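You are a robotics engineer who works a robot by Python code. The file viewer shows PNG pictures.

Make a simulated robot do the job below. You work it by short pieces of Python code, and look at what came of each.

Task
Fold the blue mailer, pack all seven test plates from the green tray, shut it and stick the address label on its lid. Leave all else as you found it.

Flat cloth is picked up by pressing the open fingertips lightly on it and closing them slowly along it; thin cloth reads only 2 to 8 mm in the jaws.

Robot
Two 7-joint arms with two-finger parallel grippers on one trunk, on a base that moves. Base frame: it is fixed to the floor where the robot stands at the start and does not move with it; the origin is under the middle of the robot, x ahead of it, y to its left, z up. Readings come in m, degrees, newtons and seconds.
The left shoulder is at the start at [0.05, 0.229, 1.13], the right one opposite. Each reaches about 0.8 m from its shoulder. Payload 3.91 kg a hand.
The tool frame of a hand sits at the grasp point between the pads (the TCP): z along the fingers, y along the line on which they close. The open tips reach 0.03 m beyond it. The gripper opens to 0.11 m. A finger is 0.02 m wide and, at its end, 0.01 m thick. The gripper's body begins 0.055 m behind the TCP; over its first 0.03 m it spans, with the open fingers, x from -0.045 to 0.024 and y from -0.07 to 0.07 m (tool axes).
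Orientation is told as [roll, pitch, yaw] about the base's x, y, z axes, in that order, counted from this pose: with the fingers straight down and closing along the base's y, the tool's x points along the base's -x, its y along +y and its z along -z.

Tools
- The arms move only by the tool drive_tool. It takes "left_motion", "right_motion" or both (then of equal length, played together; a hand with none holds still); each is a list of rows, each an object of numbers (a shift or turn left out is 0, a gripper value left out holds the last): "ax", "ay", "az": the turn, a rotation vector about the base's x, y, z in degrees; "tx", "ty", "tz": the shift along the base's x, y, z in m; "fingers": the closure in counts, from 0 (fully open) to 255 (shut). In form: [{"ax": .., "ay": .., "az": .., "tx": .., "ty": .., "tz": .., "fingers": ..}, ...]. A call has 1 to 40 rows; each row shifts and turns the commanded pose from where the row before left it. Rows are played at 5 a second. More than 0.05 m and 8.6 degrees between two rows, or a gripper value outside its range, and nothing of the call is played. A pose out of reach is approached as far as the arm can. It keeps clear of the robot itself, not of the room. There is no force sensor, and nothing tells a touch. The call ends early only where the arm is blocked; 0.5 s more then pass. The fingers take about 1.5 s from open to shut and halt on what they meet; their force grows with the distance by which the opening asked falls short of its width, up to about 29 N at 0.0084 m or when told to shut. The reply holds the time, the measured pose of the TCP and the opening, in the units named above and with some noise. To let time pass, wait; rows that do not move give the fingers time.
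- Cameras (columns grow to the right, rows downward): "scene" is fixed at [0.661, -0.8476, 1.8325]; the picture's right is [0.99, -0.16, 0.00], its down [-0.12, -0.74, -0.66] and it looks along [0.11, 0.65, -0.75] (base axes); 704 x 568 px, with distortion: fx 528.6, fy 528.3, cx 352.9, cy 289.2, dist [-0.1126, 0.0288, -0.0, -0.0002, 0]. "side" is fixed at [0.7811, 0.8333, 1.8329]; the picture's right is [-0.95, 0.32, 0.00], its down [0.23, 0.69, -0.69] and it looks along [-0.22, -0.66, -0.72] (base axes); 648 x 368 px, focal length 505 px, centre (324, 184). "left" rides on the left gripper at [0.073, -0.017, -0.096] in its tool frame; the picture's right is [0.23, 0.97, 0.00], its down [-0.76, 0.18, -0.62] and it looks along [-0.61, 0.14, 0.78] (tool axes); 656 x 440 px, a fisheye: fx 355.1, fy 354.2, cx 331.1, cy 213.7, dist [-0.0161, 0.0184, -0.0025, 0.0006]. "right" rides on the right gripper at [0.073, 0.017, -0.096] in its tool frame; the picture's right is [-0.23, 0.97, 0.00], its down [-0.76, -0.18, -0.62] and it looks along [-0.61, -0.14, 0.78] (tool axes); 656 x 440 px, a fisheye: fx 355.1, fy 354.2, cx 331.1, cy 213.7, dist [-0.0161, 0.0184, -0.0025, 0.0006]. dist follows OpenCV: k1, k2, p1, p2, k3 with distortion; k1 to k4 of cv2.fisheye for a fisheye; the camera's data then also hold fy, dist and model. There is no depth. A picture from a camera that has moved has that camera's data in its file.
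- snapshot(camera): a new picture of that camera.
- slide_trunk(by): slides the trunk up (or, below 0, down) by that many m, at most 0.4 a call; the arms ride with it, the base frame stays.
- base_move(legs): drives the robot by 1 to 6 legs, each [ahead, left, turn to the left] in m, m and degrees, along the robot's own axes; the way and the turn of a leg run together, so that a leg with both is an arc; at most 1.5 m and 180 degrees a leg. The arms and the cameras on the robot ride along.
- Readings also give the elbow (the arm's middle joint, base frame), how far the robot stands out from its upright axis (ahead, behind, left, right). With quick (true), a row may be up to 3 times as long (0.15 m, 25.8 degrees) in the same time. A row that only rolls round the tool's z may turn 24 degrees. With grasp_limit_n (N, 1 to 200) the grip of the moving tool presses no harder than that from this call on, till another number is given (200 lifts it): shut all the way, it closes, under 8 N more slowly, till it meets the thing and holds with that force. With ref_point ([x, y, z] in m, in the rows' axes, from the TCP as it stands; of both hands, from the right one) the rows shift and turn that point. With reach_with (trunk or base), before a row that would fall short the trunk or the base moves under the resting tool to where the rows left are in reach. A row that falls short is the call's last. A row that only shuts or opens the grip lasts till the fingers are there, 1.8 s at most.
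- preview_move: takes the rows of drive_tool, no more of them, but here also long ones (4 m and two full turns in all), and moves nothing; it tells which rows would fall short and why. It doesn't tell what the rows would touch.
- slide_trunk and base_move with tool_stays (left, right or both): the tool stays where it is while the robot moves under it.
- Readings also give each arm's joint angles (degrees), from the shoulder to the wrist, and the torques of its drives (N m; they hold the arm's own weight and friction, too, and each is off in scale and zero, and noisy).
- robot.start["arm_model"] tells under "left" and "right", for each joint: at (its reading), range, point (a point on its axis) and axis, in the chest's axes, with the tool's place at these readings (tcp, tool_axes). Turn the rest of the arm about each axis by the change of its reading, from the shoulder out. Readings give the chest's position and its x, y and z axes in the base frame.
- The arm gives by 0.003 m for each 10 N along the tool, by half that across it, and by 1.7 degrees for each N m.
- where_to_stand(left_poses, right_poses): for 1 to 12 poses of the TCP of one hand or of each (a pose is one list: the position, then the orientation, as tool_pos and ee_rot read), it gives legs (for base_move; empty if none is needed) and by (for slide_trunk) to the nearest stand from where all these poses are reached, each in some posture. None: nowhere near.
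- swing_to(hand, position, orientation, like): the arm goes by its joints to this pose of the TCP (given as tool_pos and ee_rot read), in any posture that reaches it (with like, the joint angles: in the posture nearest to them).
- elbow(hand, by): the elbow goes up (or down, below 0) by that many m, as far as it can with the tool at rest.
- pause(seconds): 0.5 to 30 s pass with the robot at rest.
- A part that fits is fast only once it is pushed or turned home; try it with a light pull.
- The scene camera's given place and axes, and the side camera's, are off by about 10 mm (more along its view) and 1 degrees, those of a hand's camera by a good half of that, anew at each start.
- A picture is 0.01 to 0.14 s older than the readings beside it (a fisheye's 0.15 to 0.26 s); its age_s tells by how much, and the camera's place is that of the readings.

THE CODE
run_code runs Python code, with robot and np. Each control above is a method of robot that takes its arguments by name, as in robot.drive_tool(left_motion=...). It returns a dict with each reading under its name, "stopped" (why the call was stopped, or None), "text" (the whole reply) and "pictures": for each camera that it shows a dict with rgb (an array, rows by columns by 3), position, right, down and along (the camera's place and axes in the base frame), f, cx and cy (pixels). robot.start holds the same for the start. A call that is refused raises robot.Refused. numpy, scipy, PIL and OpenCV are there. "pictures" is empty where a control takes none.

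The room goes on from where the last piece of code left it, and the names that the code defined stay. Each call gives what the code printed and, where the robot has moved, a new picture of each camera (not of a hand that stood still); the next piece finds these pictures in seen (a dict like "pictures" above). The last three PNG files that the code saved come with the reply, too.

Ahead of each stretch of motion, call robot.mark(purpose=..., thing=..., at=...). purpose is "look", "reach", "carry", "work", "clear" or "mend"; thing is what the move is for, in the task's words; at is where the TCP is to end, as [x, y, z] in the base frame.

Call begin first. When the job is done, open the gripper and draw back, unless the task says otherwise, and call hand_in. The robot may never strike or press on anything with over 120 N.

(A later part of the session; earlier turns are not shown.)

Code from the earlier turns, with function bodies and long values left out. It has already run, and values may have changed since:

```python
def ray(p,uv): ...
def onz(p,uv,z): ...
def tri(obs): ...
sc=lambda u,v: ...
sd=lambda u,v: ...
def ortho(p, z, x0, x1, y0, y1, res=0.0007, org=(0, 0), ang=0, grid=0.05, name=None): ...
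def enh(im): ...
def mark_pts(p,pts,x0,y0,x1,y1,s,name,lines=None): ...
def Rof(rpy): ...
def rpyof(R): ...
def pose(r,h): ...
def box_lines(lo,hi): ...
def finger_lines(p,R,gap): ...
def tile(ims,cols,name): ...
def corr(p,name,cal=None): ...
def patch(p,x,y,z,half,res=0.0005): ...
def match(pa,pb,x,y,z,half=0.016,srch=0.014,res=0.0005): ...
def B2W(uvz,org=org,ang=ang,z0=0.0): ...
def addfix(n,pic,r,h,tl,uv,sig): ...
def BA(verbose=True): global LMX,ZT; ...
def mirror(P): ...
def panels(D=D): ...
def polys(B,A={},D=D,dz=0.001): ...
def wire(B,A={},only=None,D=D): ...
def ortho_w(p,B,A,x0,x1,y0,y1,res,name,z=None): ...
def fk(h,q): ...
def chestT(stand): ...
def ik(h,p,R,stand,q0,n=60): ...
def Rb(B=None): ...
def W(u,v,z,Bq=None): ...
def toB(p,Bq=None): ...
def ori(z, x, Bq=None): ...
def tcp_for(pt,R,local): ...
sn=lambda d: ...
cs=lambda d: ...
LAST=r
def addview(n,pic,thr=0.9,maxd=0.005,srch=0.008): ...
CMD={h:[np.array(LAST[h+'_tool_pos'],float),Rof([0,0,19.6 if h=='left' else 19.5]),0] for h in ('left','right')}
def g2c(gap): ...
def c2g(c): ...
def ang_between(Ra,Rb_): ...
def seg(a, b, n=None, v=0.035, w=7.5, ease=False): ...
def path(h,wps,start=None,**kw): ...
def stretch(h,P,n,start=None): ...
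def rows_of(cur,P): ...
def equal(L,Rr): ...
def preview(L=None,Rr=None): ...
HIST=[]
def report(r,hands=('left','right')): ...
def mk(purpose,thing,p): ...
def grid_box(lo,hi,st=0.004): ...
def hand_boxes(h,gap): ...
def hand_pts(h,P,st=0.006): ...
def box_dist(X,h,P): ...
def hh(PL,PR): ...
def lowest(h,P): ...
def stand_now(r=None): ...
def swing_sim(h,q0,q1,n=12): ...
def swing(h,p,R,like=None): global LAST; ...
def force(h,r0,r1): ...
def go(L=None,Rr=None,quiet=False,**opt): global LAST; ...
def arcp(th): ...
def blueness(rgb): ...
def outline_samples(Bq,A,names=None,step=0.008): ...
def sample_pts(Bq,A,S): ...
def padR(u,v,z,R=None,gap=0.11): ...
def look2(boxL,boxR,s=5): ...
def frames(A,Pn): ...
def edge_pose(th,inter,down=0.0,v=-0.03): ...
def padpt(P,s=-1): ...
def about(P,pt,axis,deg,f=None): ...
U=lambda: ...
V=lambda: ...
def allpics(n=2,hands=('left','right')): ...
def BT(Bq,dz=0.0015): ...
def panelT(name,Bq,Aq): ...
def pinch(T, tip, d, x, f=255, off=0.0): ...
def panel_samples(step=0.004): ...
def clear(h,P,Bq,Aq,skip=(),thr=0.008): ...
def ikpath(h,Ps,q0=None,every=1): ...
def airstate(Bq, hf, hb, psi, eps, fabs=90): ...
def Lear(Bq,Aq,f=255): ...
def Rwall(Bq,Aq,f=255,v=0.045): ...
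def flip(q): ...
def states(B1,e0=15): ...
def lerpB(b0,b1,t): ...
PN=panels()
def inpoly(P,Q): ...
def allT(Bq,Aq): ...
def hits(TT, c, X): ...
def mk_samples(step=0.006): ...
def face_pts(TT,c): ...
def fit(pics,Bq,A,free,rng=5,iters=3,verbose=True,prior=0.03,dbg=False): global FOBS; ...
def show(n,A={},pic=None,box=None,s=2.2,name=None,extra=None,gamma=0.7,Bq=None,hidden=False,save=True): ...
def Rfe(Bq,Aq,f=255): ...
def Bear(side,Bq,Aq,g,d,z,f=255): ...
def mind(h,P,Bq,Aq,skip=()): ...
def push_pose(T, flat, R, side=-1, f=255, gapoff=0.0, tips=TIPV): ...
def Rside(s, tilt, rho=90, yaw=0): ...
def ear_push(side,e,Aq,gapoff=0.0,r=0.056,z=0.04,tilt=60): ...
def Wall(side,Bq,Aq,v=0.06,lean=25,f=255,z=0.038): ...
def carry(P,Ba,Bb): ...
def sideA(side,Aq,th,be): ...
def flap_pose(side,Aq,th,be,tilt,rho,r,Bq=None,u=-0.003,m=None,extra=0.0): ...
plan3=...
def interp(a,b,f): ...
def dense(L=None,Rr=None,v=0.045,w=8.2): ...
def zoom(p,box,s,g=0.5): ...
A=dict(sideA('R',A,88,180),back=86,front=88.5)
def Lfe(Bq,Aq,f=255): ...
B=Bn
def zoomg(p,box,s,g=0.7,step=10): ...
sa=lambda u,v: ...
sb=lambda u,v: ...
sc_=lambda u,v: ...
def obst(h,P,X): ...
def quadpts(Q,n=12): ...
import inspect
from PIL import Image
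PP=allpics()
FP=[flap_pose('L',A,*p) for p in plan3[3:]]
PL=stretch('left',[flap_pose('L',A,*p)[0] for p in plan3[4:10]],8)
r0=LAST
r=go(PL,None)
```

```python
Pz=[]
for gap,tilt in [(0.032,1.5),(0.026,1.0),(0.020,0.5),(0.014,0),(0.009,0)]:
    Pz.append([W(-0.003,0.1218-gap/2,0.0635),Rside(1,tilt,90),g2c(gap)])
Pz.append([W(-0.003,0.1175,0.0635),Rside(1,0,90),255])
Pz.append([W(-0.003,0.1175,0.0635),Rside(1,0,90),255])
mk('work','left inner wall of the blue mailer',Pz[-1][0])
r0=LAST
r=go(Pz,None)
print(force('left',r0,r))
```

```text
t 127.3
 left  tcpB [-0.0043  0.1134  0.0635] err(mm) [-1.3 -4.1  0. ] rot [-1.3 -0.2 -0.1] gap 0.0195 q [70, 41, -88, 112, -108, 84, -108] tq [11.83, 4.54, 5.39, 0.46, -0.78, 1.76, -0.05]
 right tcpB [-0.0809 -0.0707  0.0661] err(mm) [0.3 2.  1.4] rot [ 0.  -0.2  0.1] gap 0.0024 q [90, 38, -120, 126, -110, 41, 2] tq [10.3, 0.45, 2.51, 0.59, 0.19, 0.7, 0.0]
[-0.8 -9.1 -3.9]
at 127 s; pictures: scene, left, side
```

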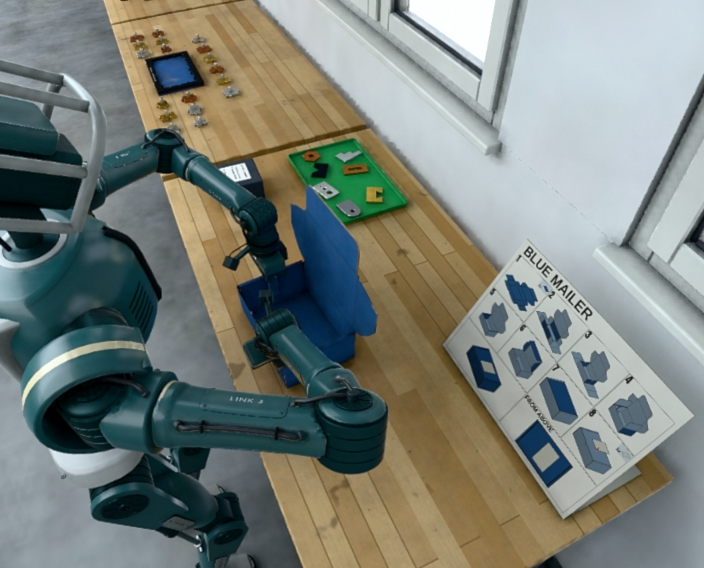

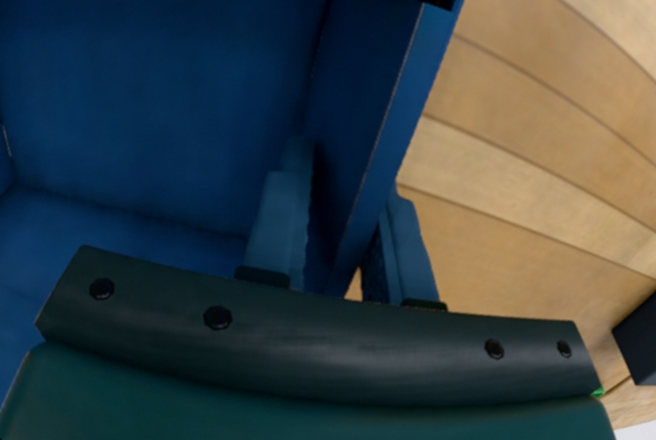

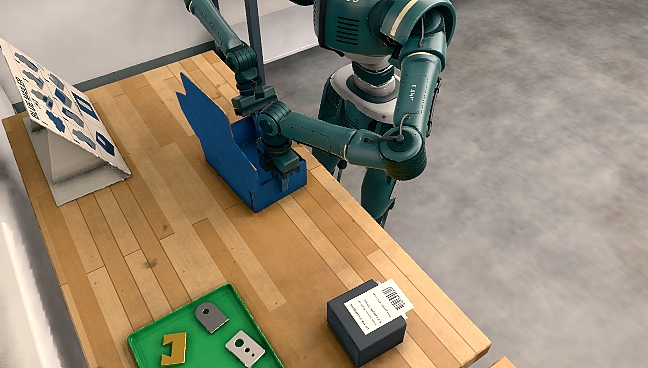

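```python
for r_,c_ in HIST[-32:]:
    s=f"{r_['time_s']:6.1f} "
    for h in ('left','right'):
        p,R=pose(r_,h); pb=toB(p); cb=toB(c_[h][0]); zb=R[:,2]@Rb(); zc=c_[h][1][:,2]@Rb()
        s+=f"| {h[0]} act {pb.round(4)} cmd {cb.round(4)} z {zb.round(2)} f {c_[h][2]} gap {r_[h+'_finger_gap']} "
    print(s)
```

```text
47.3 | l act [0.0919 0.1648 0.0748] cmd [0.091  0.1644 0.0753] z [-0.38 -0.91 -0.18] f 116 gap 0.0593 | r act [-0.1141  0.0307  0.1918] cmd [-0.115   0.0318  0.1925] z [-0. -0. -1.] f 255 gap 0.0025 
  48.4 | l act [0.0916 0.1651 0.0752] cmd [0.091  0.1644 0.0753] z [-0.38 -0.91 -0.17] f 255 gap 0.0024 | r act [-0.1166  0.0315  0.193 ] cmd [-0.115   0.0318  0.1925] z [-0. -0. -1.] f 255 gap 0.0025 
  50.7 | l act [0.0773 0.1649 0.0913] cmd [0.0762 0.1644 0.0896] z [-0.1  -0.92 -0.38] f 255 gap 0.0024 | r act [-0.1144  0.0297  0.1074] cmd [-0.115   0.0318  0.1099] z [-0.   -0.01 -1.  ] f 255 gap 0.0025 
  52.7 | l act [0.027  0.1602 0.07  ] cmd [0.0269 0.1592 0.0687] z [ 0.13 -0.91 -0.4 ] f 255 gap 0.0023 | r act [-0.1153  0.031   0.0662] cmd [-0.115   0.0318  0.0675] z [-0.  0. -1.] f 255 gap 0.0025 
  55.6 | l act [0.0266 0.1594 0.0692] cmd [0.0269 0.1592 0.0687] z [ 0.12 -0.91 -0.41] f 255 gap 0.0023 | r act [-0.0947 -0.1711  0.0661] cmd [-0.0925 -0.1702  0.0675] z [ 0.  0. -1.] f 162 gap 0.0405 
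  57.0 | l act [0.0264 0.1591 0.0692] cmd [0.0269 0.1592 0.0687] z [ 0.12 -0.91 -0.4 ] f 255 gap 0.0023 | r act [-0.1016 -0.1734  0.0656] cmd [-0.1001 -0.1738  0.0674] z [ 0.05  0.01 -1.  ] f 255 gap 0.0025 
  61.4 | l act [0.0265 0.1597 0.0691] cmd [0.0269 0.1592 0.0687] z [ 0.12 -0.91 -0.41] f 255 gap 0.0023 | r act [-0.075  -0.1053  0.0678] cmd [-0.0757 -0.1036  0.0691] z [ 0.06  0.   -1.  ] f 255 gap 0.0025 
  63.4 | l act [0.0266 0.1595 0.0692] cmd [0.0269 0.1592 0.0687] z [ 0.12 -0.91 -0.41] f 255 gap 0.0023 | r act [-0.0636 -0.1333  0.0705] cmd [-0.0633 -0.1317  0.0696] z [ 0.05  0.01 -1.  ] f 174 gap 0.0353 
  67.1 | l act [0.0266 0.1597 0.0692] cmd [0.0269 0.1592 0.0687] z [ 0.12 -0.91 -0.41] f 255 gap 0.0023 | r act [ 0.1035 -0.2338  0.0655] cmd [ 0.1027 -0.2352  0.0644] z [-0.09  0.86 -0.5 ] f 255 gap 0.0002 
  69.1 | l act [-0.0188  0.1547  0.0501] cmd [-0.0172  0.1547  0.0499] z [ 0.39 -0.88 -0.29] f 255 gap 0.0023 | r act [ 0.1033 -0.236   0.0652] cmd [ 0.1027 -0.2352  0.0644] z [-0.09  0.86 -0.5 ] f 255 gap 0.0002 
  71.2 | l act [0.0782 0.1608 0.0704] cmd [0.0789 0.1601 0.0687] z [ 0.05 -0.91 -0.41] f 255 gap 0.0023 | r act [ 0.1307 -0.2388  0.0638] cmd [ 0.1304 -0.238   0.0644] z [-0.05  0.87 -0.5 ] f 255 gap 0.0002 
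  74.5 | l act [-0.0867  0.091   0.1227] cmd [-0.0856  0.0908  0.1236] z [ 0.08 -0.42 -0.91] f 174 gap 0.0351 | r act [ 0.131  -0.2388  0.0637] cmd [ 0.1304 -0.238   0.0644] z [-0.05  0.86 -0.5 ] f 255 gap 0.0002 
  76.9 | l act [-0.0808  0.074   0.0663] cmd [-0.08    0.0736  0.0667] z [ 0.02 -0.42 -0.91] f 255 gap 0.0026 | r act [ 0.131  -0.2388  0.0635] cmd [ 0.1304 -0.238   0.0644] z [-0.05  0.87 -0.5 ] f 255 gap 0.0002 
  80.4 | l act [-0.0797  0.0753  0.0659] cmd [-0.08    0.0736  0.0667] z [ 0.03 -0.42 -0.91] f 255 gap 0.0026 | r act [ 0.0215 -0.1086  0.0491] cmd [ 0.0224 -0.1081  0.0488] z [ 0.18  0.85 -0.5 ] f 255 gap 0.0002 
  83.2 | l act [-0.0792  0.078   0.0817] cmd [-0.08    0.0787  0.0815] z [ 0.02 -0.48 -0.88] f 255 gap 0.0026 | r act [-0.0035 -0.327   0.0276] cmd [-0.0024 -0.3264  0.0269] z [-0.    0.87 -0.5 ] f 255 gap 0.0002 
  85.4 | l act [-0.0807  0.0732  0.0668] cmd [-0.08    0.0736  0.0647] z [ 0.02 -0.42 -0.91] f 255 gap 0.0026 | r act [-0.0049 -0.2534  0.1131] cmd [-0.0054 -0.2538  0.1142] z [-0.    0.7  -0.71] f 255 gap 0.0002 
  88.4 | l act [-0.0805  0.0733  0.0665] cmd [-0.08    0.0736  0.0647] z [ 0.02 -0.42 -0.91] f 255 gap 0.0026 | r act [-0.0015 -0.1116  0.1406] cmd [-0.0021 -0.1111  0.1389] z [ 0.01  0.16 -0.99] f 103 gap 0.0649 
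  90.4 | l act [-0.0809  0.0745  0.0662] cmd [-0.08    0.0736  0.0647] z [ 0.02 -0.42 -0.91] f 255 gap 0.0026 | r act [-0.0013 -0.1031  0.0652] cmd [-0.002  -0.1022  0.063 ] z [-0.    0.03 -1.  ] f 166 gap 0.0391 
  91.6 | l act [-0.0811  0.0746  0.0662] cmd [-0.08    0.0736  0.0647] z [ 0.02 -0.42 -0.91] f 255 gap 0.0026 | r act [-0.0008 -0.1123  0.0594] cmd [-0.0021 -0.1167  0.051 ] z [ 0.01  0.02 -1.  ] f 255 gap 0.0211 
  93.3 | l act [-0.0807  0.0728  0.0668] cmd [-0.08    0.0736  0.0647] z [ 0.02 -0.43 -0.9 ] f 255 gap 0.0026 | r act [-0.0011 -0.1169  0.0619] cmd [-0.0021 -0.1157  0.0615] z [ 0.  0. -1.] f 255 gap 0.0092 
  94.8 | l act [-0.0808  0.0728  0.0668] cmd [-0.08    0.0736  0.0647] z [ 0.02 -0.43 -0.9 ] f 255 gap 0.0026 | r act [-0.0011 -0.1177  0.059 ] cmd [-0.0021 -0.1157  0.0545] z [ 0.01 -0.01 -1.  ] f 255 gap 0.0097 
  95.8 | l act [-0.0809  0.073   0.0668] cmd [-0.08    0.0736  0.0647] z [ 0.02 -0.43 -0.9 ] f 255 gap 0.0026 | r act [-0.0016 -0.1169  0.0487] cmd [-0.0021 -0.1157  0.0445] z [-0.   -0.01 -1.  ] f 255 gap 0.0098 
  96.5 | l act [-0.0807  0.0737  0.0671] cmd [-0.08    0.0736  0.0647] z [ 0.02 -0.43 -0.9 ] f 255 gap 0.0026 | r act [-0.0017 -0.1152  0.0483] cmd [-0.0021 -0.1157  0.0475] z [ 0.   -0.01 -1.  ] f 185 gap 0.0307 
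 101.2 | l act [-0.0809  0.0738  0.0671] cmd [-0.08    0.0736  0.0647] z [ 0.02 -0.43 -0.9 ] f 255 gap 0.0026 | r act [-0.0812 -0.0721  0.067 ] cmd [-0.0812 -0.0727  0.0667] z [ 0.02  0.42 -0.91] f 255 gap 0.0028 
 103.5 | l act [-0.081   0.1579  0.0683] cmd [-0.0812  0.158   0.0675] z [ 0.02  0.   -1.  ] f 255 gap 0.0025 | r act [-0.0813 -0.0722  0.067 ] cmd [-0.0812 -0.0727  0.0667] z [ 0.02  0.42 -0.91] f 255 gap 0.0024 
 109.1 | l act [-0.0408  0.1203  0.0676] cmd [-0.0403  0.1199  0.0685] z [ 0.03  0.   -1.  ] f 174 gap 0.0353 | r act [-0.0815 -0.0723  0.0669] cmd [-0.0812 -0.0727  0.0667] z [ 0.03  0.42 -0.91] f 255 gap 0.0024 
 113.2 | l act [0.106  0.1996 0.0541] cmd [0.1057 0.2003 0.0533] z [ 0.   -0.87 -0.5 ] f 255 gap 0.0 | r act [-0.0814 -0.0722  0.067 ] cmd [-0.0812 -0.0727  0.0667] z [ 0.03  0.42 -0.91] f 255 gap 0.0024 
 116.2 | l act [0.0264 0.107  0.0512] cmd [0.0252 0.1066 0.0506] z [ 0.18 -0.85 -0.5 ] f 255 gap 0.0 | r act [-0.081  -0.0725  0.067 ] cmd [-0.0812 -0.0727  0.0667] z [ 0.03  0.42 -0.91] f 255 gap 0.0024 
 118.8 | l act [-0.0049  0.3255  0.0334] cmd [-0.003   0.326   0.0348] z [-0.   -0.72 -0.69] f 255 gap 0.0 | r act [-0.081  -0.0793  0.0716] cmd [-0.0812 -0.0793  0.0711] z [ 0.02  0.51 -0.86] f 255 gap 0.0024 
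 123.4 | l act [-0.0041  0.1118  0.1388] cmd [-0.003   0.1119  0.1389] z [-0.   -0.16 -0.99] f 103 gap 0.066 | r act [-0.0823 -0.0734  0.0669] cmd [-0.0812 -0.0727  0.0647] z [ 0.03  0.42 -0.91] f 255 gap 0.0024 
 125.5 | l act [-0.0053  0.1007  0.0636] cmd [-0.003   0.1029  0.063 ] z [ 0.01 -0.03 -1.  ] f 166 gap 0.0394 | r act [-0.0824 -0.0738  0.0669] cmd [-0.0812 -0.0727  0.0647] z [ 0.03  0.42 -0.91] f 255 gap 0.0024 
 127.3 | l act [-0.0043  0.1134  0.0635] cmd [-0.003   0.1175  0.0635] z [ 0.   -0.02 -1.  ] f 255 gap 0.0195 | r act [-0.0809 -0.0707  0.0661] cmd [-0.0812 -0.0727  0.0647] z [ 0.03  0.42 -0.91] f 255 gap 0.0024
at 127 s; pictures: none, as the robot has not moved
```

```python
PP=allpics(4)
zoom(PP['left'],(150,0,520,330),3,0.45).save('a.png')
zoom(PP['right'],(0,0,656,440),1.6,0.45).save('b.png')
tile([zoom(PP['scene'],(220,230,380,400),4,0.55),zoom(PP['side'],(190,90,330,230),4.8,0.55)],2,'c.png')
```

```text
at 127 s; pictures: a.png, b.png, c.png
```

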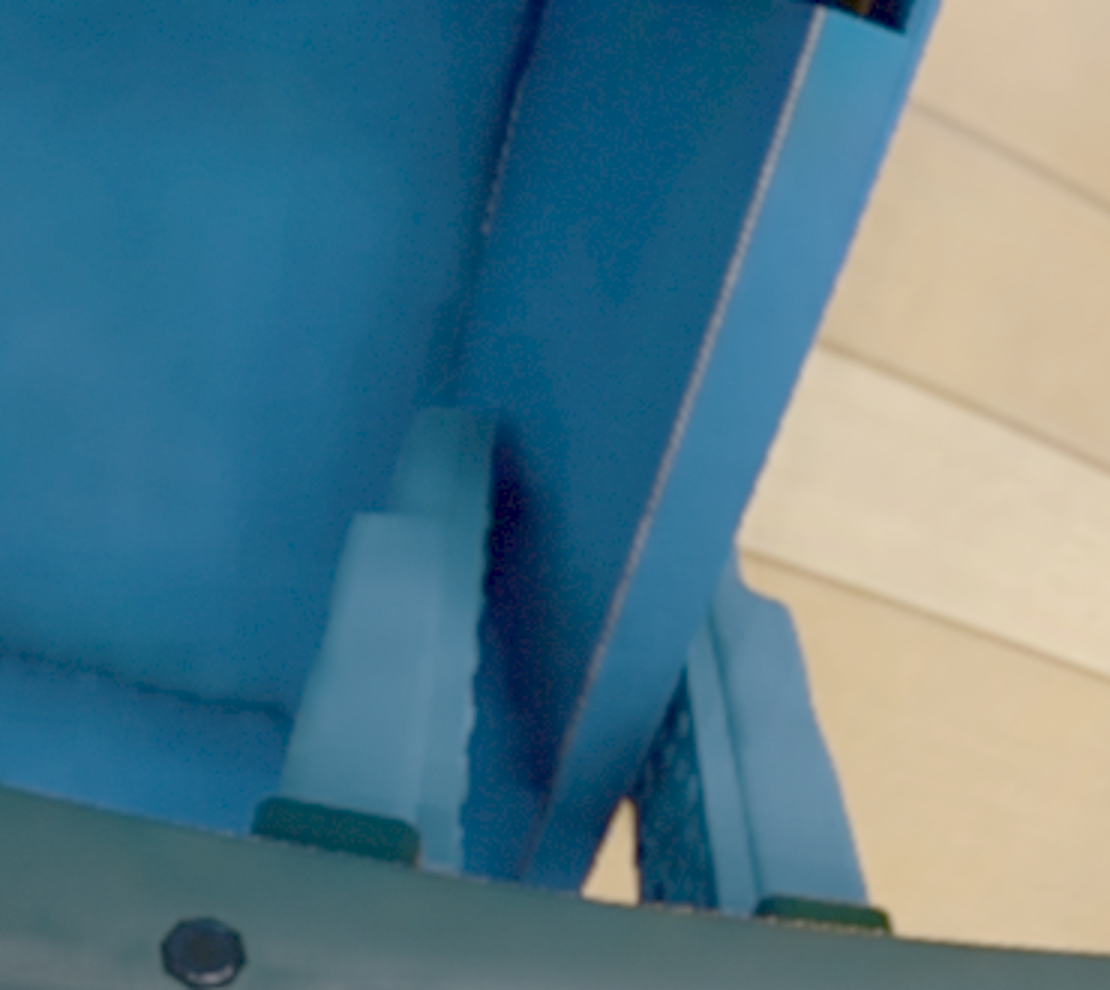

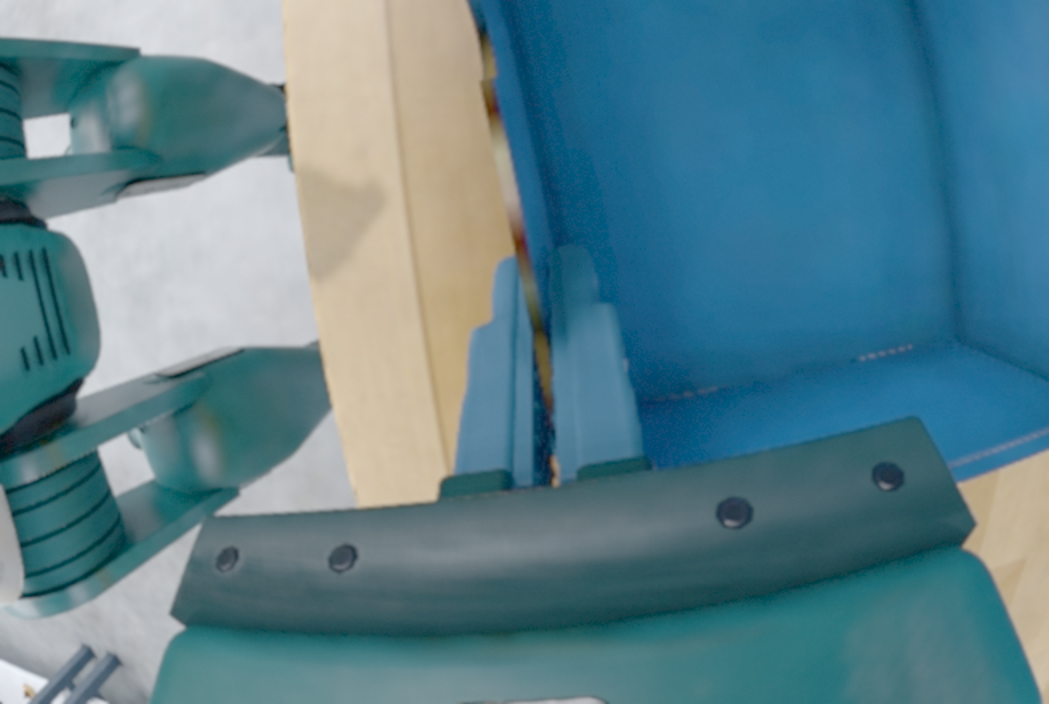

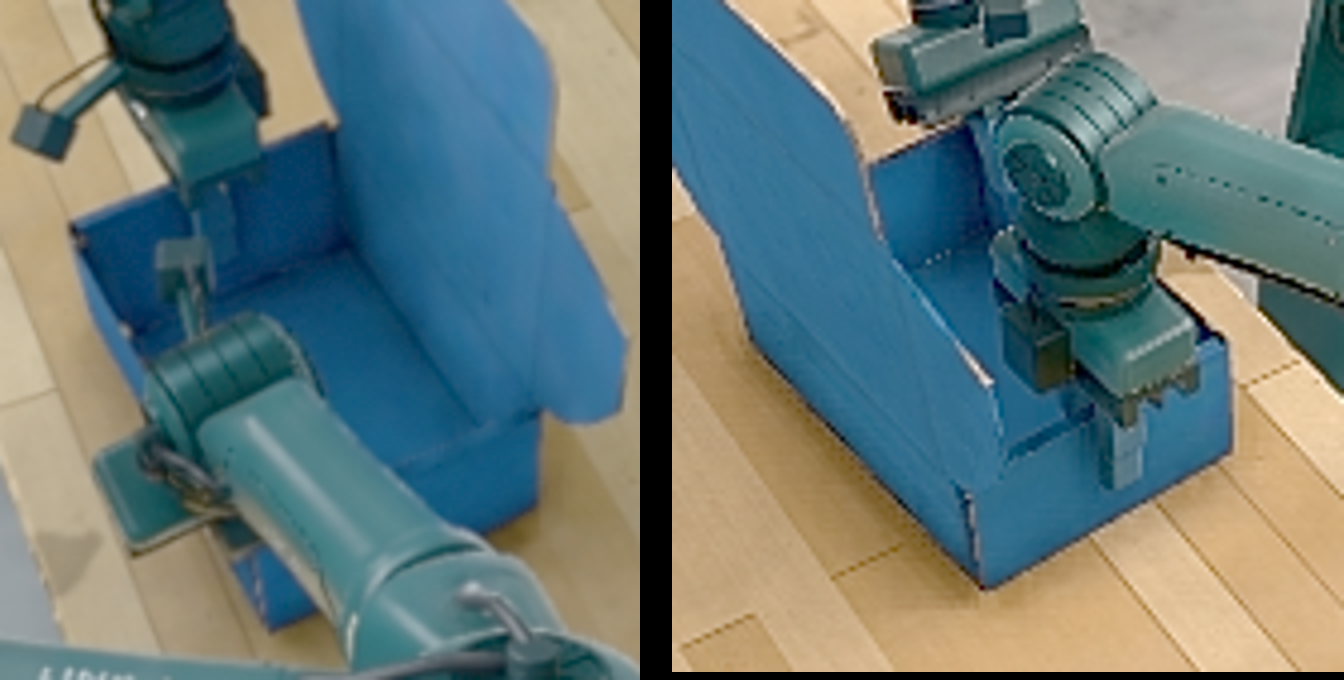

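```python
Pz=[[W(-0.003,0.1165,0.0655),Rside(1,0,90),255],[W(-0.003,0.1162,0.0672),Rside(1,0,90),255],[W(-0.003,0.1162,0.0672),Rside(1,0,90),255]]
mk('work','left inner wall of the blue mailer',Pz[-1][0])
r=go(Pz,None)
print(force('left',r0,r))
```

```text
t 128.1
 left  tcpB [-0.0047  0.1141  0.0663] err(mm) [-1.7 -2.1 -0.9] rot [-1.  -0.1  0.1] gap 0.0192 q [70, 40, -88, 112, -108, 84, -108] tq [12.33, 3.11, 6.36, 1.35, -0.46, 1.09, 0.04]
 right tcpB [-0.0808 -0.0711  0.0664] err(mm) [0.4 1.6 1.7] rot [ 0.5 -0.2  0.1] gap 0.0024 q [90, 38, -120, 126, -111, 41, 2] tq [9.45, 0.7, 2.73, 0.86, 0.13, 0.56, -0.03]
[-0.4 -5.8 -5.8]
at 128 s; pictures: scene, side
```

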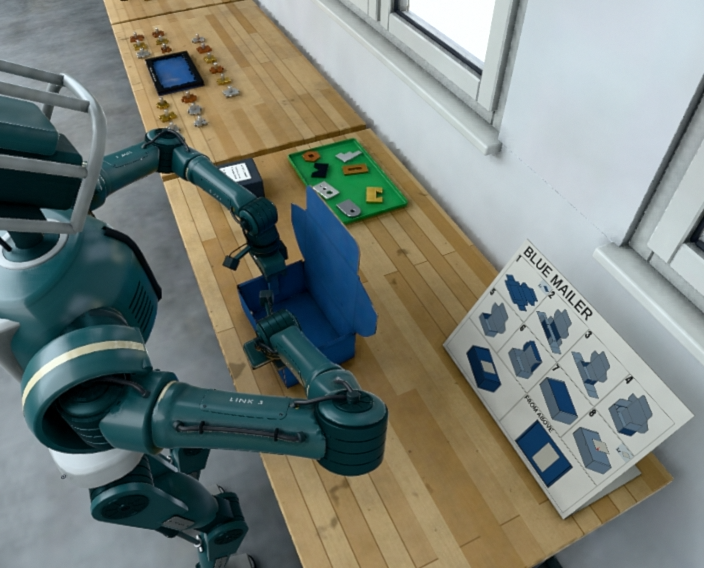

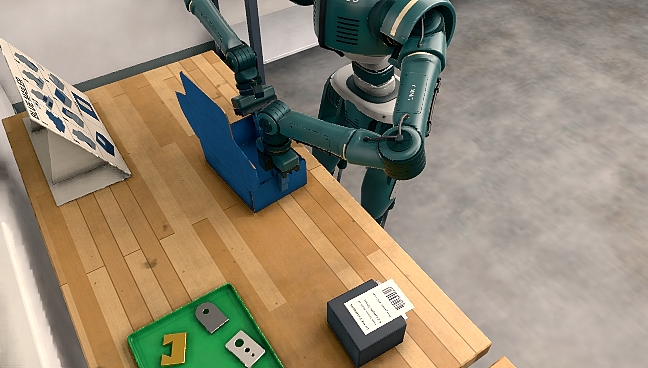

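```python
def Ltip(v,z,tilt,f=255,u=-0.003):
    R=Rside(1,tilt,90); return [W(u,v,z)-R[:,2]*0.03,R,f]
Pz=[Ltip(0.1155,0.0355,1.7),Ltip(0.1155,0.0350,3.4),Ltip(0.1157,0.0348,5.0)]
mk('work','left inner wall of the blue mailer',Pz[-1][0])
r=go(Pz,None)
print(force('left',r0,r))
```

```text
t 129.3
 left  tcpB [-0.0041  0.1168  0.0654] err(mm) [-1.1 -1.5  0.7] rot [ 0.  -0.  -0.1] gap 0.0134 q [69, 43, -87, 112, -107, 80, -110] tq [10.69, 2.39, 6.39, 1.36, -0.27, -0.04, -0.03]
 right tcpB [-0.0797 -0.0709  0.0672] err(mm) [1.5 1.8 2.5] rot [-0.1 -0.2  0.1] gap 0.0024 q [90, 38, -120, 126, -111, 41, 2] tq [10.04, -0.08, 2.96, 1.0, 0.2, 0.25, -0.09]
[-1.3 -1.1 -1.5]
at 129 s; pictures: scene, left, side
```

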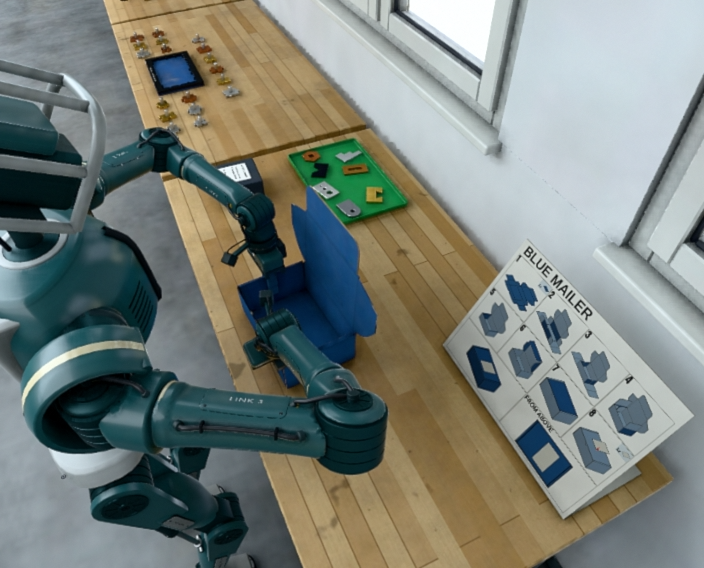

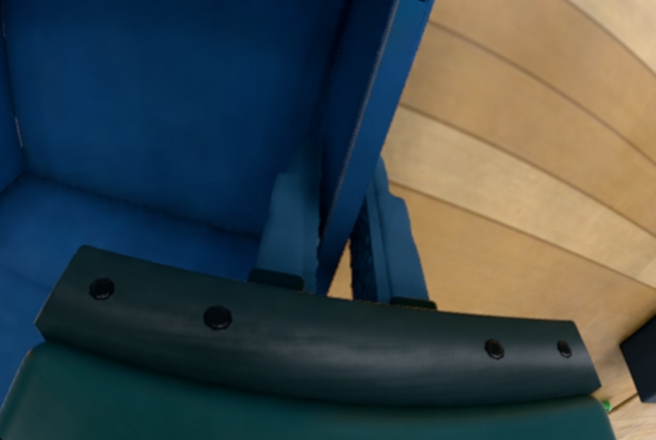

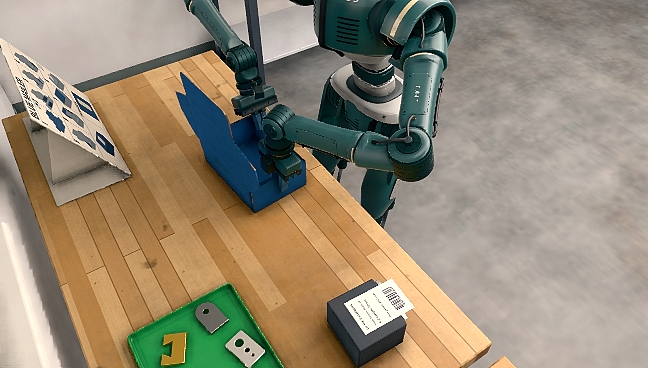

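```python
Pz=[Ltip(0.1165,0.0345,3.3),Ltip(0.1172,0.0342,1.6),Ltip(0.1178,0.0338,0.0)]
mk('work','left inner wall of the blue mailer',Pz[-1][0])
r=go(Pz,None)
print(force('left',r0,r))
```

```text
t 130.4
 left  tcpB [-0.0034  0.116   0.065 ] err(mm) [-0.4 -1.8  1.2] rot [-0.7 -0.1 -0.1] gap 0.0107 q [70, 40, -88, 111, -108, 84, -108] tq [10.57, 1.8, 5.43, 1.19, -0.22, 0.34, 0.04]
 right tcpB [-0.0798 -0.0711  0.0672] err(mm) [1.4 1.6 2.5] rot [-0.1 -0.2 -0.1] gap 0.0024 q [90, 38, -120, 126, -111, 41, 2] tq [10.22, -0.12, 3.0, 1.11, 0.19, 0.2, -0.07]
[-0.5 -2.2 -0.4]
at 130 s; pictures: scene, left, side
```

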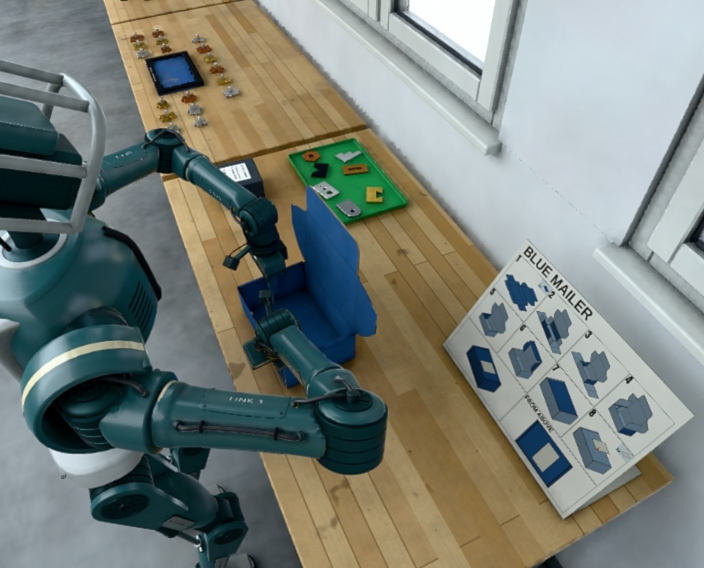

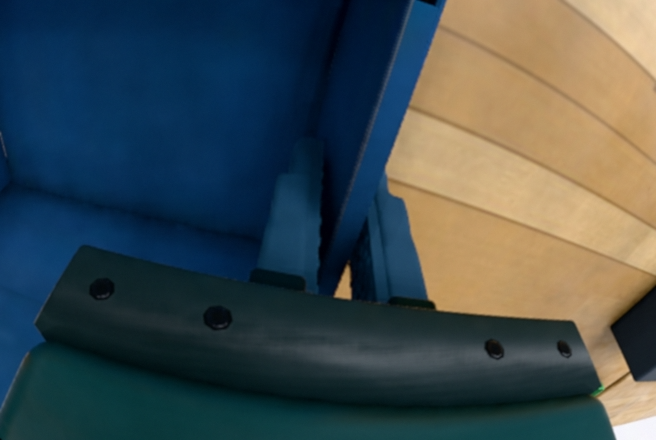

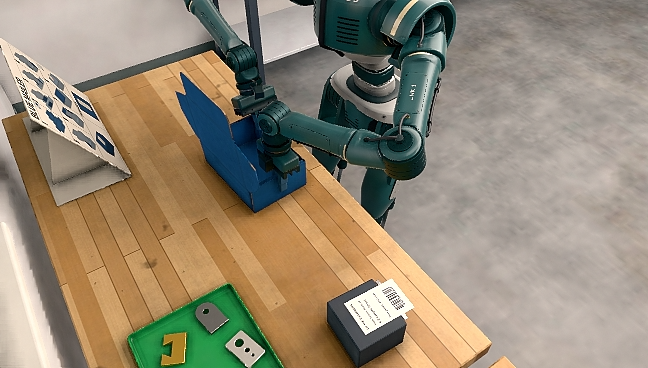

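```python
PP=allpics(6)
zoom(PP['left'],(260,0,460,200),5,0.4).save('a.png')
zoom(PP['scene'],(230,255,320,335),11,0.45).save('b.png')
print([ (k,np.round(v[3],4).tolist()) for k,v in PN.items() if k in('inL','ridL','outL','base','duL','lid','tuck','back','front')])
for r_,c_ in HIST[-40:]:
    if 92<r_['time_s']<97: print(r_['time_s'],list(r_['pictures'].keys()), r_['right_joint torques'])
```

```text
[('base', [[-0.0795, -0.1205], [-0.0795, 0.1205], [0.0795, 0.1205], [0.0795, -0.1205]]), ('front', [[-0.0795, -0.117], [-0.0795, 0.117], [-0.1595, 0.117], [-0.1595, 0.011], [-0.1485, 0.0], [-0.1595, -0.011], [-0.1595, -0.117]]), ('back', [[0.0795, -0.117], [0.0795, 0.117], [0.1605, 0.117], [0.1605, -0.117]]), ('lid', [[0.1605, -0.108], [0.1605, 0.108], [0.313, 0.108], [0.313, -0.108]]), ('tuck', [[0.313, -0.104], [0.313, 0.104], [0.3735, 0.104], [0.3845, 0.099], [0.3895, 0.088], [0.3895, -0.088], [0.3845, -0.099], [0.3735, -0.104]]), ('duL', [[0.1625, 0.108], [0.1665, 0.125], [0.1765, 0.142], [0.1935, 0.16], [0.2285, 0.182], [0.283, 0.182], [0.307, 0.108]]), ('outL', [[-0.0785, 0.1205], [-0.0785, 0.201], [0.0785, 0.201], [0.0785, 0.1205]]), ('ridL', [[-0.0755, 0.201], [-0.0755, 0.207], [0.0755, 0.207], [0.0755, 0.201]]), ('inL', [[-0.0755, 0.207], [-0.0725, 0.2865], [0.0725, 0.2865], [0.0755, 0.207]])]
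93.3 [] [14.17, -1.91, 5.92, 0.09, 0.32, -0.55, 0.07]
94.8 [] [10.0, -2.09, 4.01, 0.08, 0.03, -0.82, 0.08]
95.8 [] [11.01, -0.95, 4.44, -0.06, 0.07, -0.79, 0.02]
96.5 [] [14.27, 0.3, 5.44, -0.14, 0.0, 0.04, 0.01]
at 130 s; pictures: a.png, b.png
```

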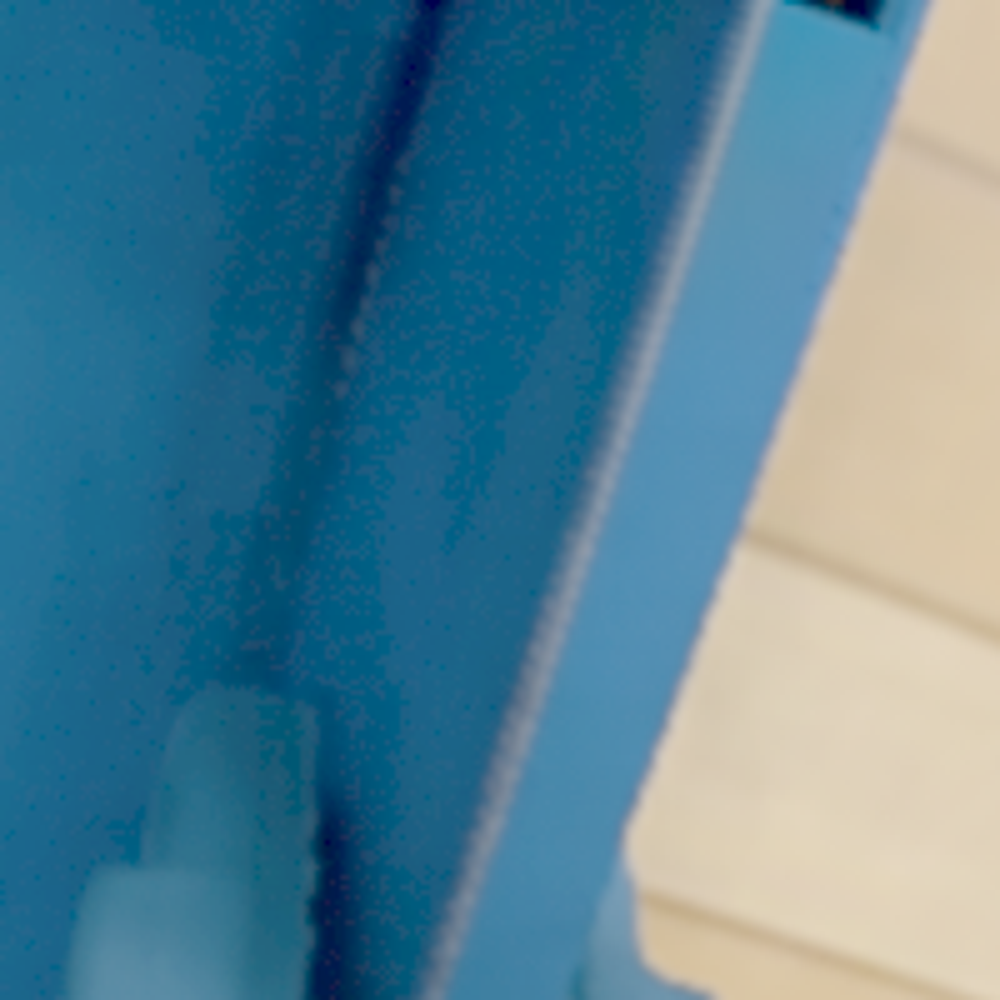

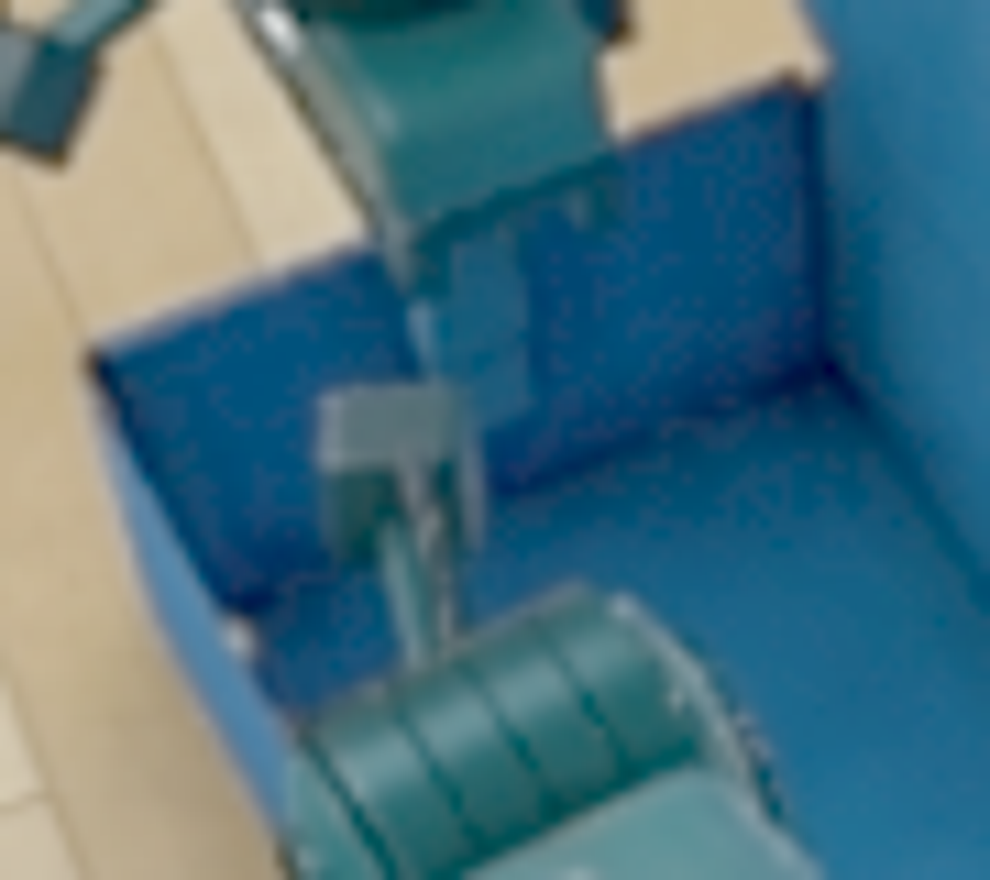

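```python
Pz=[Ltip(0.1170,z,0.0) for z in (0.031,0.027,0.023,0.019,0.0165)]
mk('work','left inner wall of the blue mailer',Pz[-1][0])
r=go(Pz,None,grasp_limit_n=7)
print(force('left',r0,r))
Po=[Ltip(0.1168,0.019,0.0,g2c(0.016)),Ltip(0.1168,0.020,0.0,g2c(0.030))]
mk('clear','left inner wall of the blue mailer',Po[-1][0])
r=go(Po,None,grasp_limit_n=200)
print(r['text'])
PP=allpics(4)
zoom(PP['left'],(200,0,520,320),3,0.45).save('a.png')
tile([zoom(PP['scene'],(220,230,380,400),4,0.55),zoom(PP['side'],(190,90,330,230),4.8,0.55)],2,'c.png')
```

```text
t 131.7
 left  tcpB [-0.0032  0.1169  0.0512] err(mm) [-0.2 -0.1  4.7] rot [ 0.2 -0.1  0. ] gap 0.0093 q [69, 40, -90, 110, -110, 84, -108] tq [7.11, 2.22, 4.11, 1.57, 0.1, -0.44, 0.01]
 right tcpB [-0.0799 -0.0713  0.0672] err(mm) [1.3 1.3 2.5] rot [-0.1 -0.2 -0.1] gap 0.0024 q [90, 38, -120, 126, -111, 42, 2] tq [10.06, -0.02, 3.16, 0.9, 0.22, 0.1, -0.04]
[-0.2  1.2  6.9]
t 132.4
 left  tcpB [-0.0041  0.1167  0.0495] err(mm) [-1.1 -0.1 -0.5] rot [ 0.2 -0.1  0. ] gap 0.0307 q [69, 40, -90, 110, -110, 84, -108] tq [11.95, 2.31, 6.86, 2.68, 0.07, 0.19, 0.05]
 right tcpB [-0.0799 -0.0721  0.0667] err(mm) [1.3 0.6 2. ] rot [-0.1 -0.2 -0.1] gap 0.0024 q [90, 38, -120, 126, -111, 42, 2] tq [9.88, 0.26, 3.53, 0.71, -0.03, 0.01, 0.02]
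time_s: 132.4
left_tool_pos: [0.6124, -0.0318, 0.93]
left_ee_rot: [0.2, -0.1, 20.3]
left_finger_gap: 0.0307
left_joint angles: [68.8, 39.6, -89.8, 110.1, -110.2, 83.5, -107.7]
left_joint torques: [11.95, 2.31, 6.86, 2.68, 0.07, 0.19, 0.05]
left_elbow: [0.4161, 0.1911, 1.1599]
right_tool_pos: [0.6067, -0.2351, 0.9472]
right_ee_rot: [1.9, 24.9, -69.0]
right_finger_gap: 0.0024
right_joint angles: [90.5, 37.8, -119.6, 125.7, -110.8, 41.5, 2.4]
right_joint torques: [9.88, 0.26, 3.53, 0.71, -0.03, 0.01, 0.02]
right_elbow: [0.7084, -0.5739, 1.2428]
left joints allow a turn about the tool's z of: [60.0, -300.0]
trunk travel left (down, up): [-0.47, 0.033]
robot x, y, heading: [0.2822, -0.2955, 19.5]
stands out: [0.441, 0.295, 0.469, 0.474]
chest position: [0.2856, -0.2936, 1.253]
chest axes: [[0.9417, 0.3363, 0.0003], [-0.3363, 0.9417, -0.0002], [-0.0003, 0.0001, 1.0]]
at 132 s; pictures: scene, left, side, a.png, c.png
```

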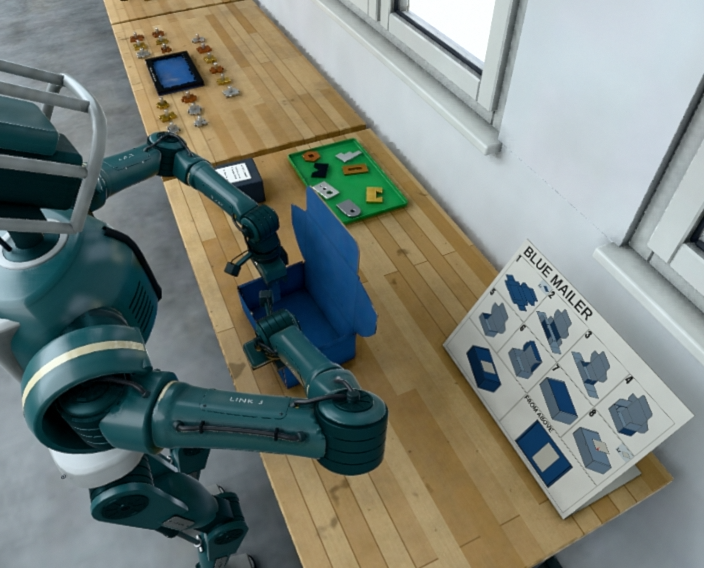

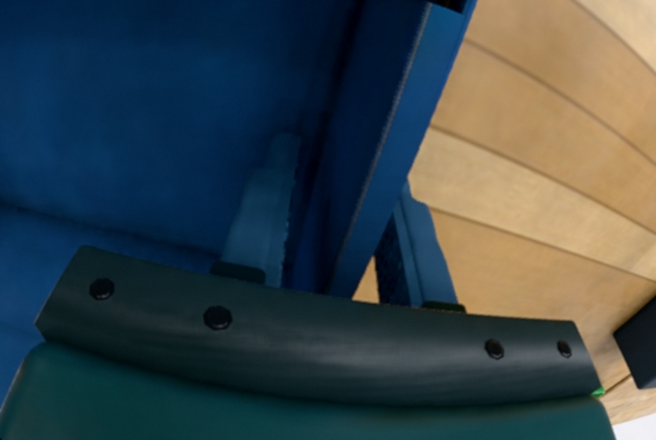

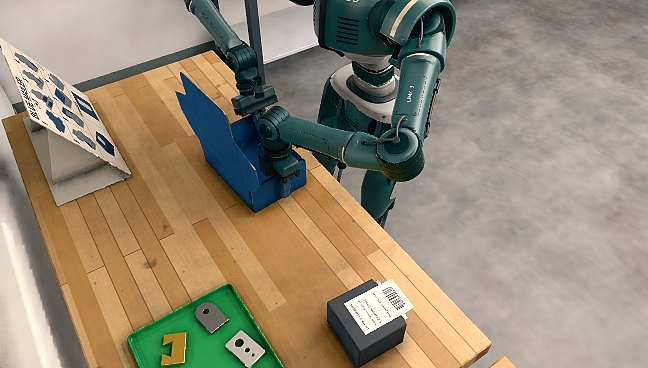

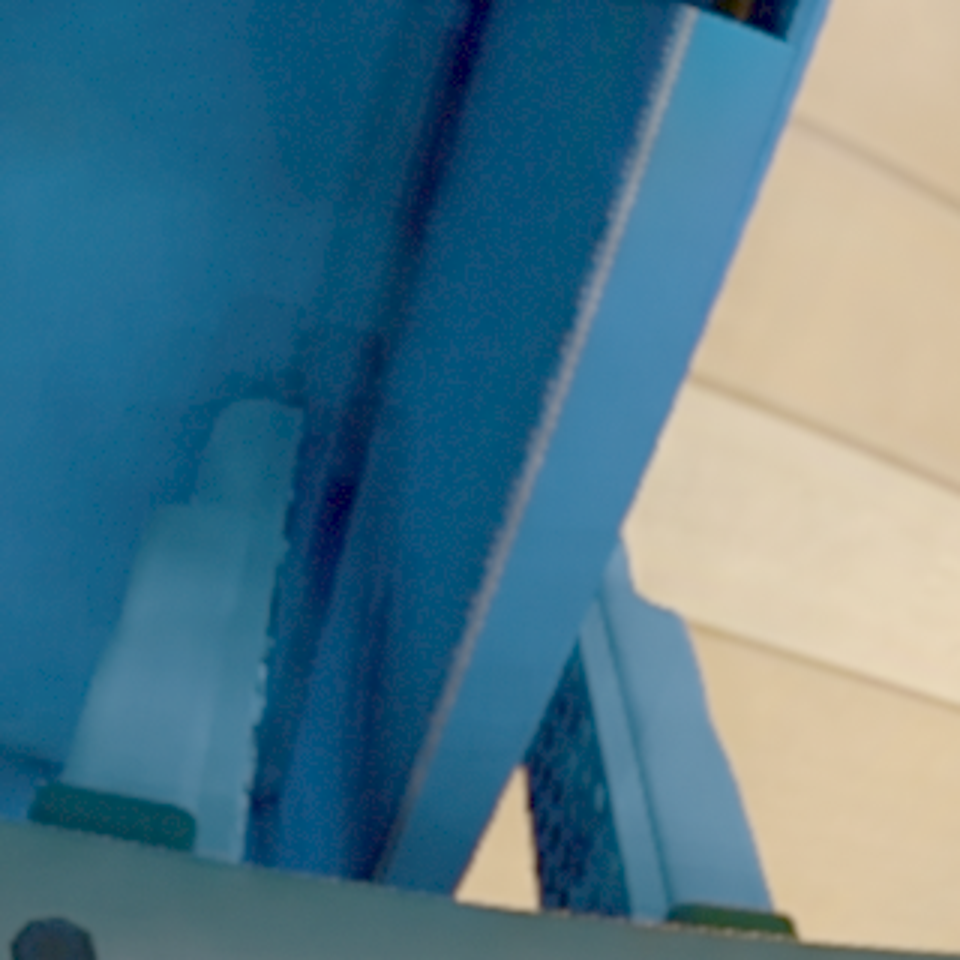

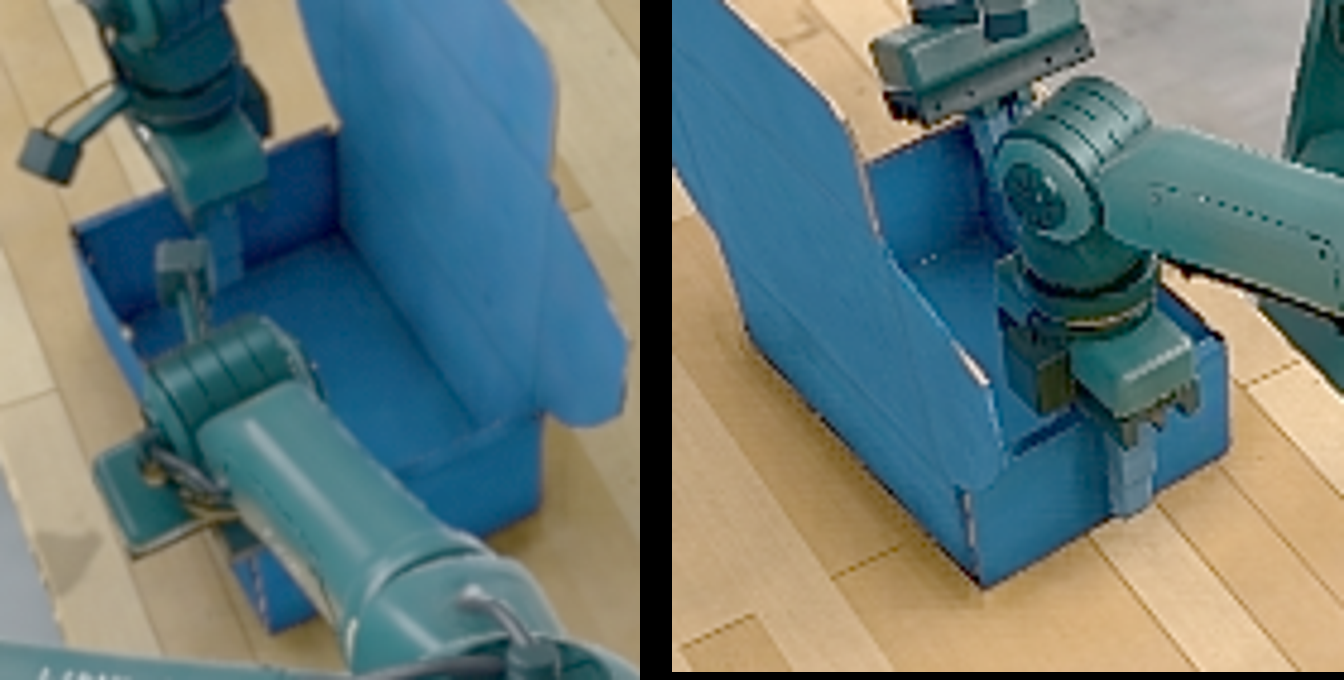

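```python
PP=allpics(8)
zoom(PP['right'],(370,160,656,320),4,0.45).save('a.png')
A.update(outL=89,ridL=90,inL=90)
show('right',A,pic=PP['right'],box=(370,160,656,320),s=4,name='b.png',gamma=0.45)
print(toB(PP['right']['position']))
```

```text
[-0.0669 -0.0447  0.184 ]
at 132 s; pictures: a.png, b.png
```

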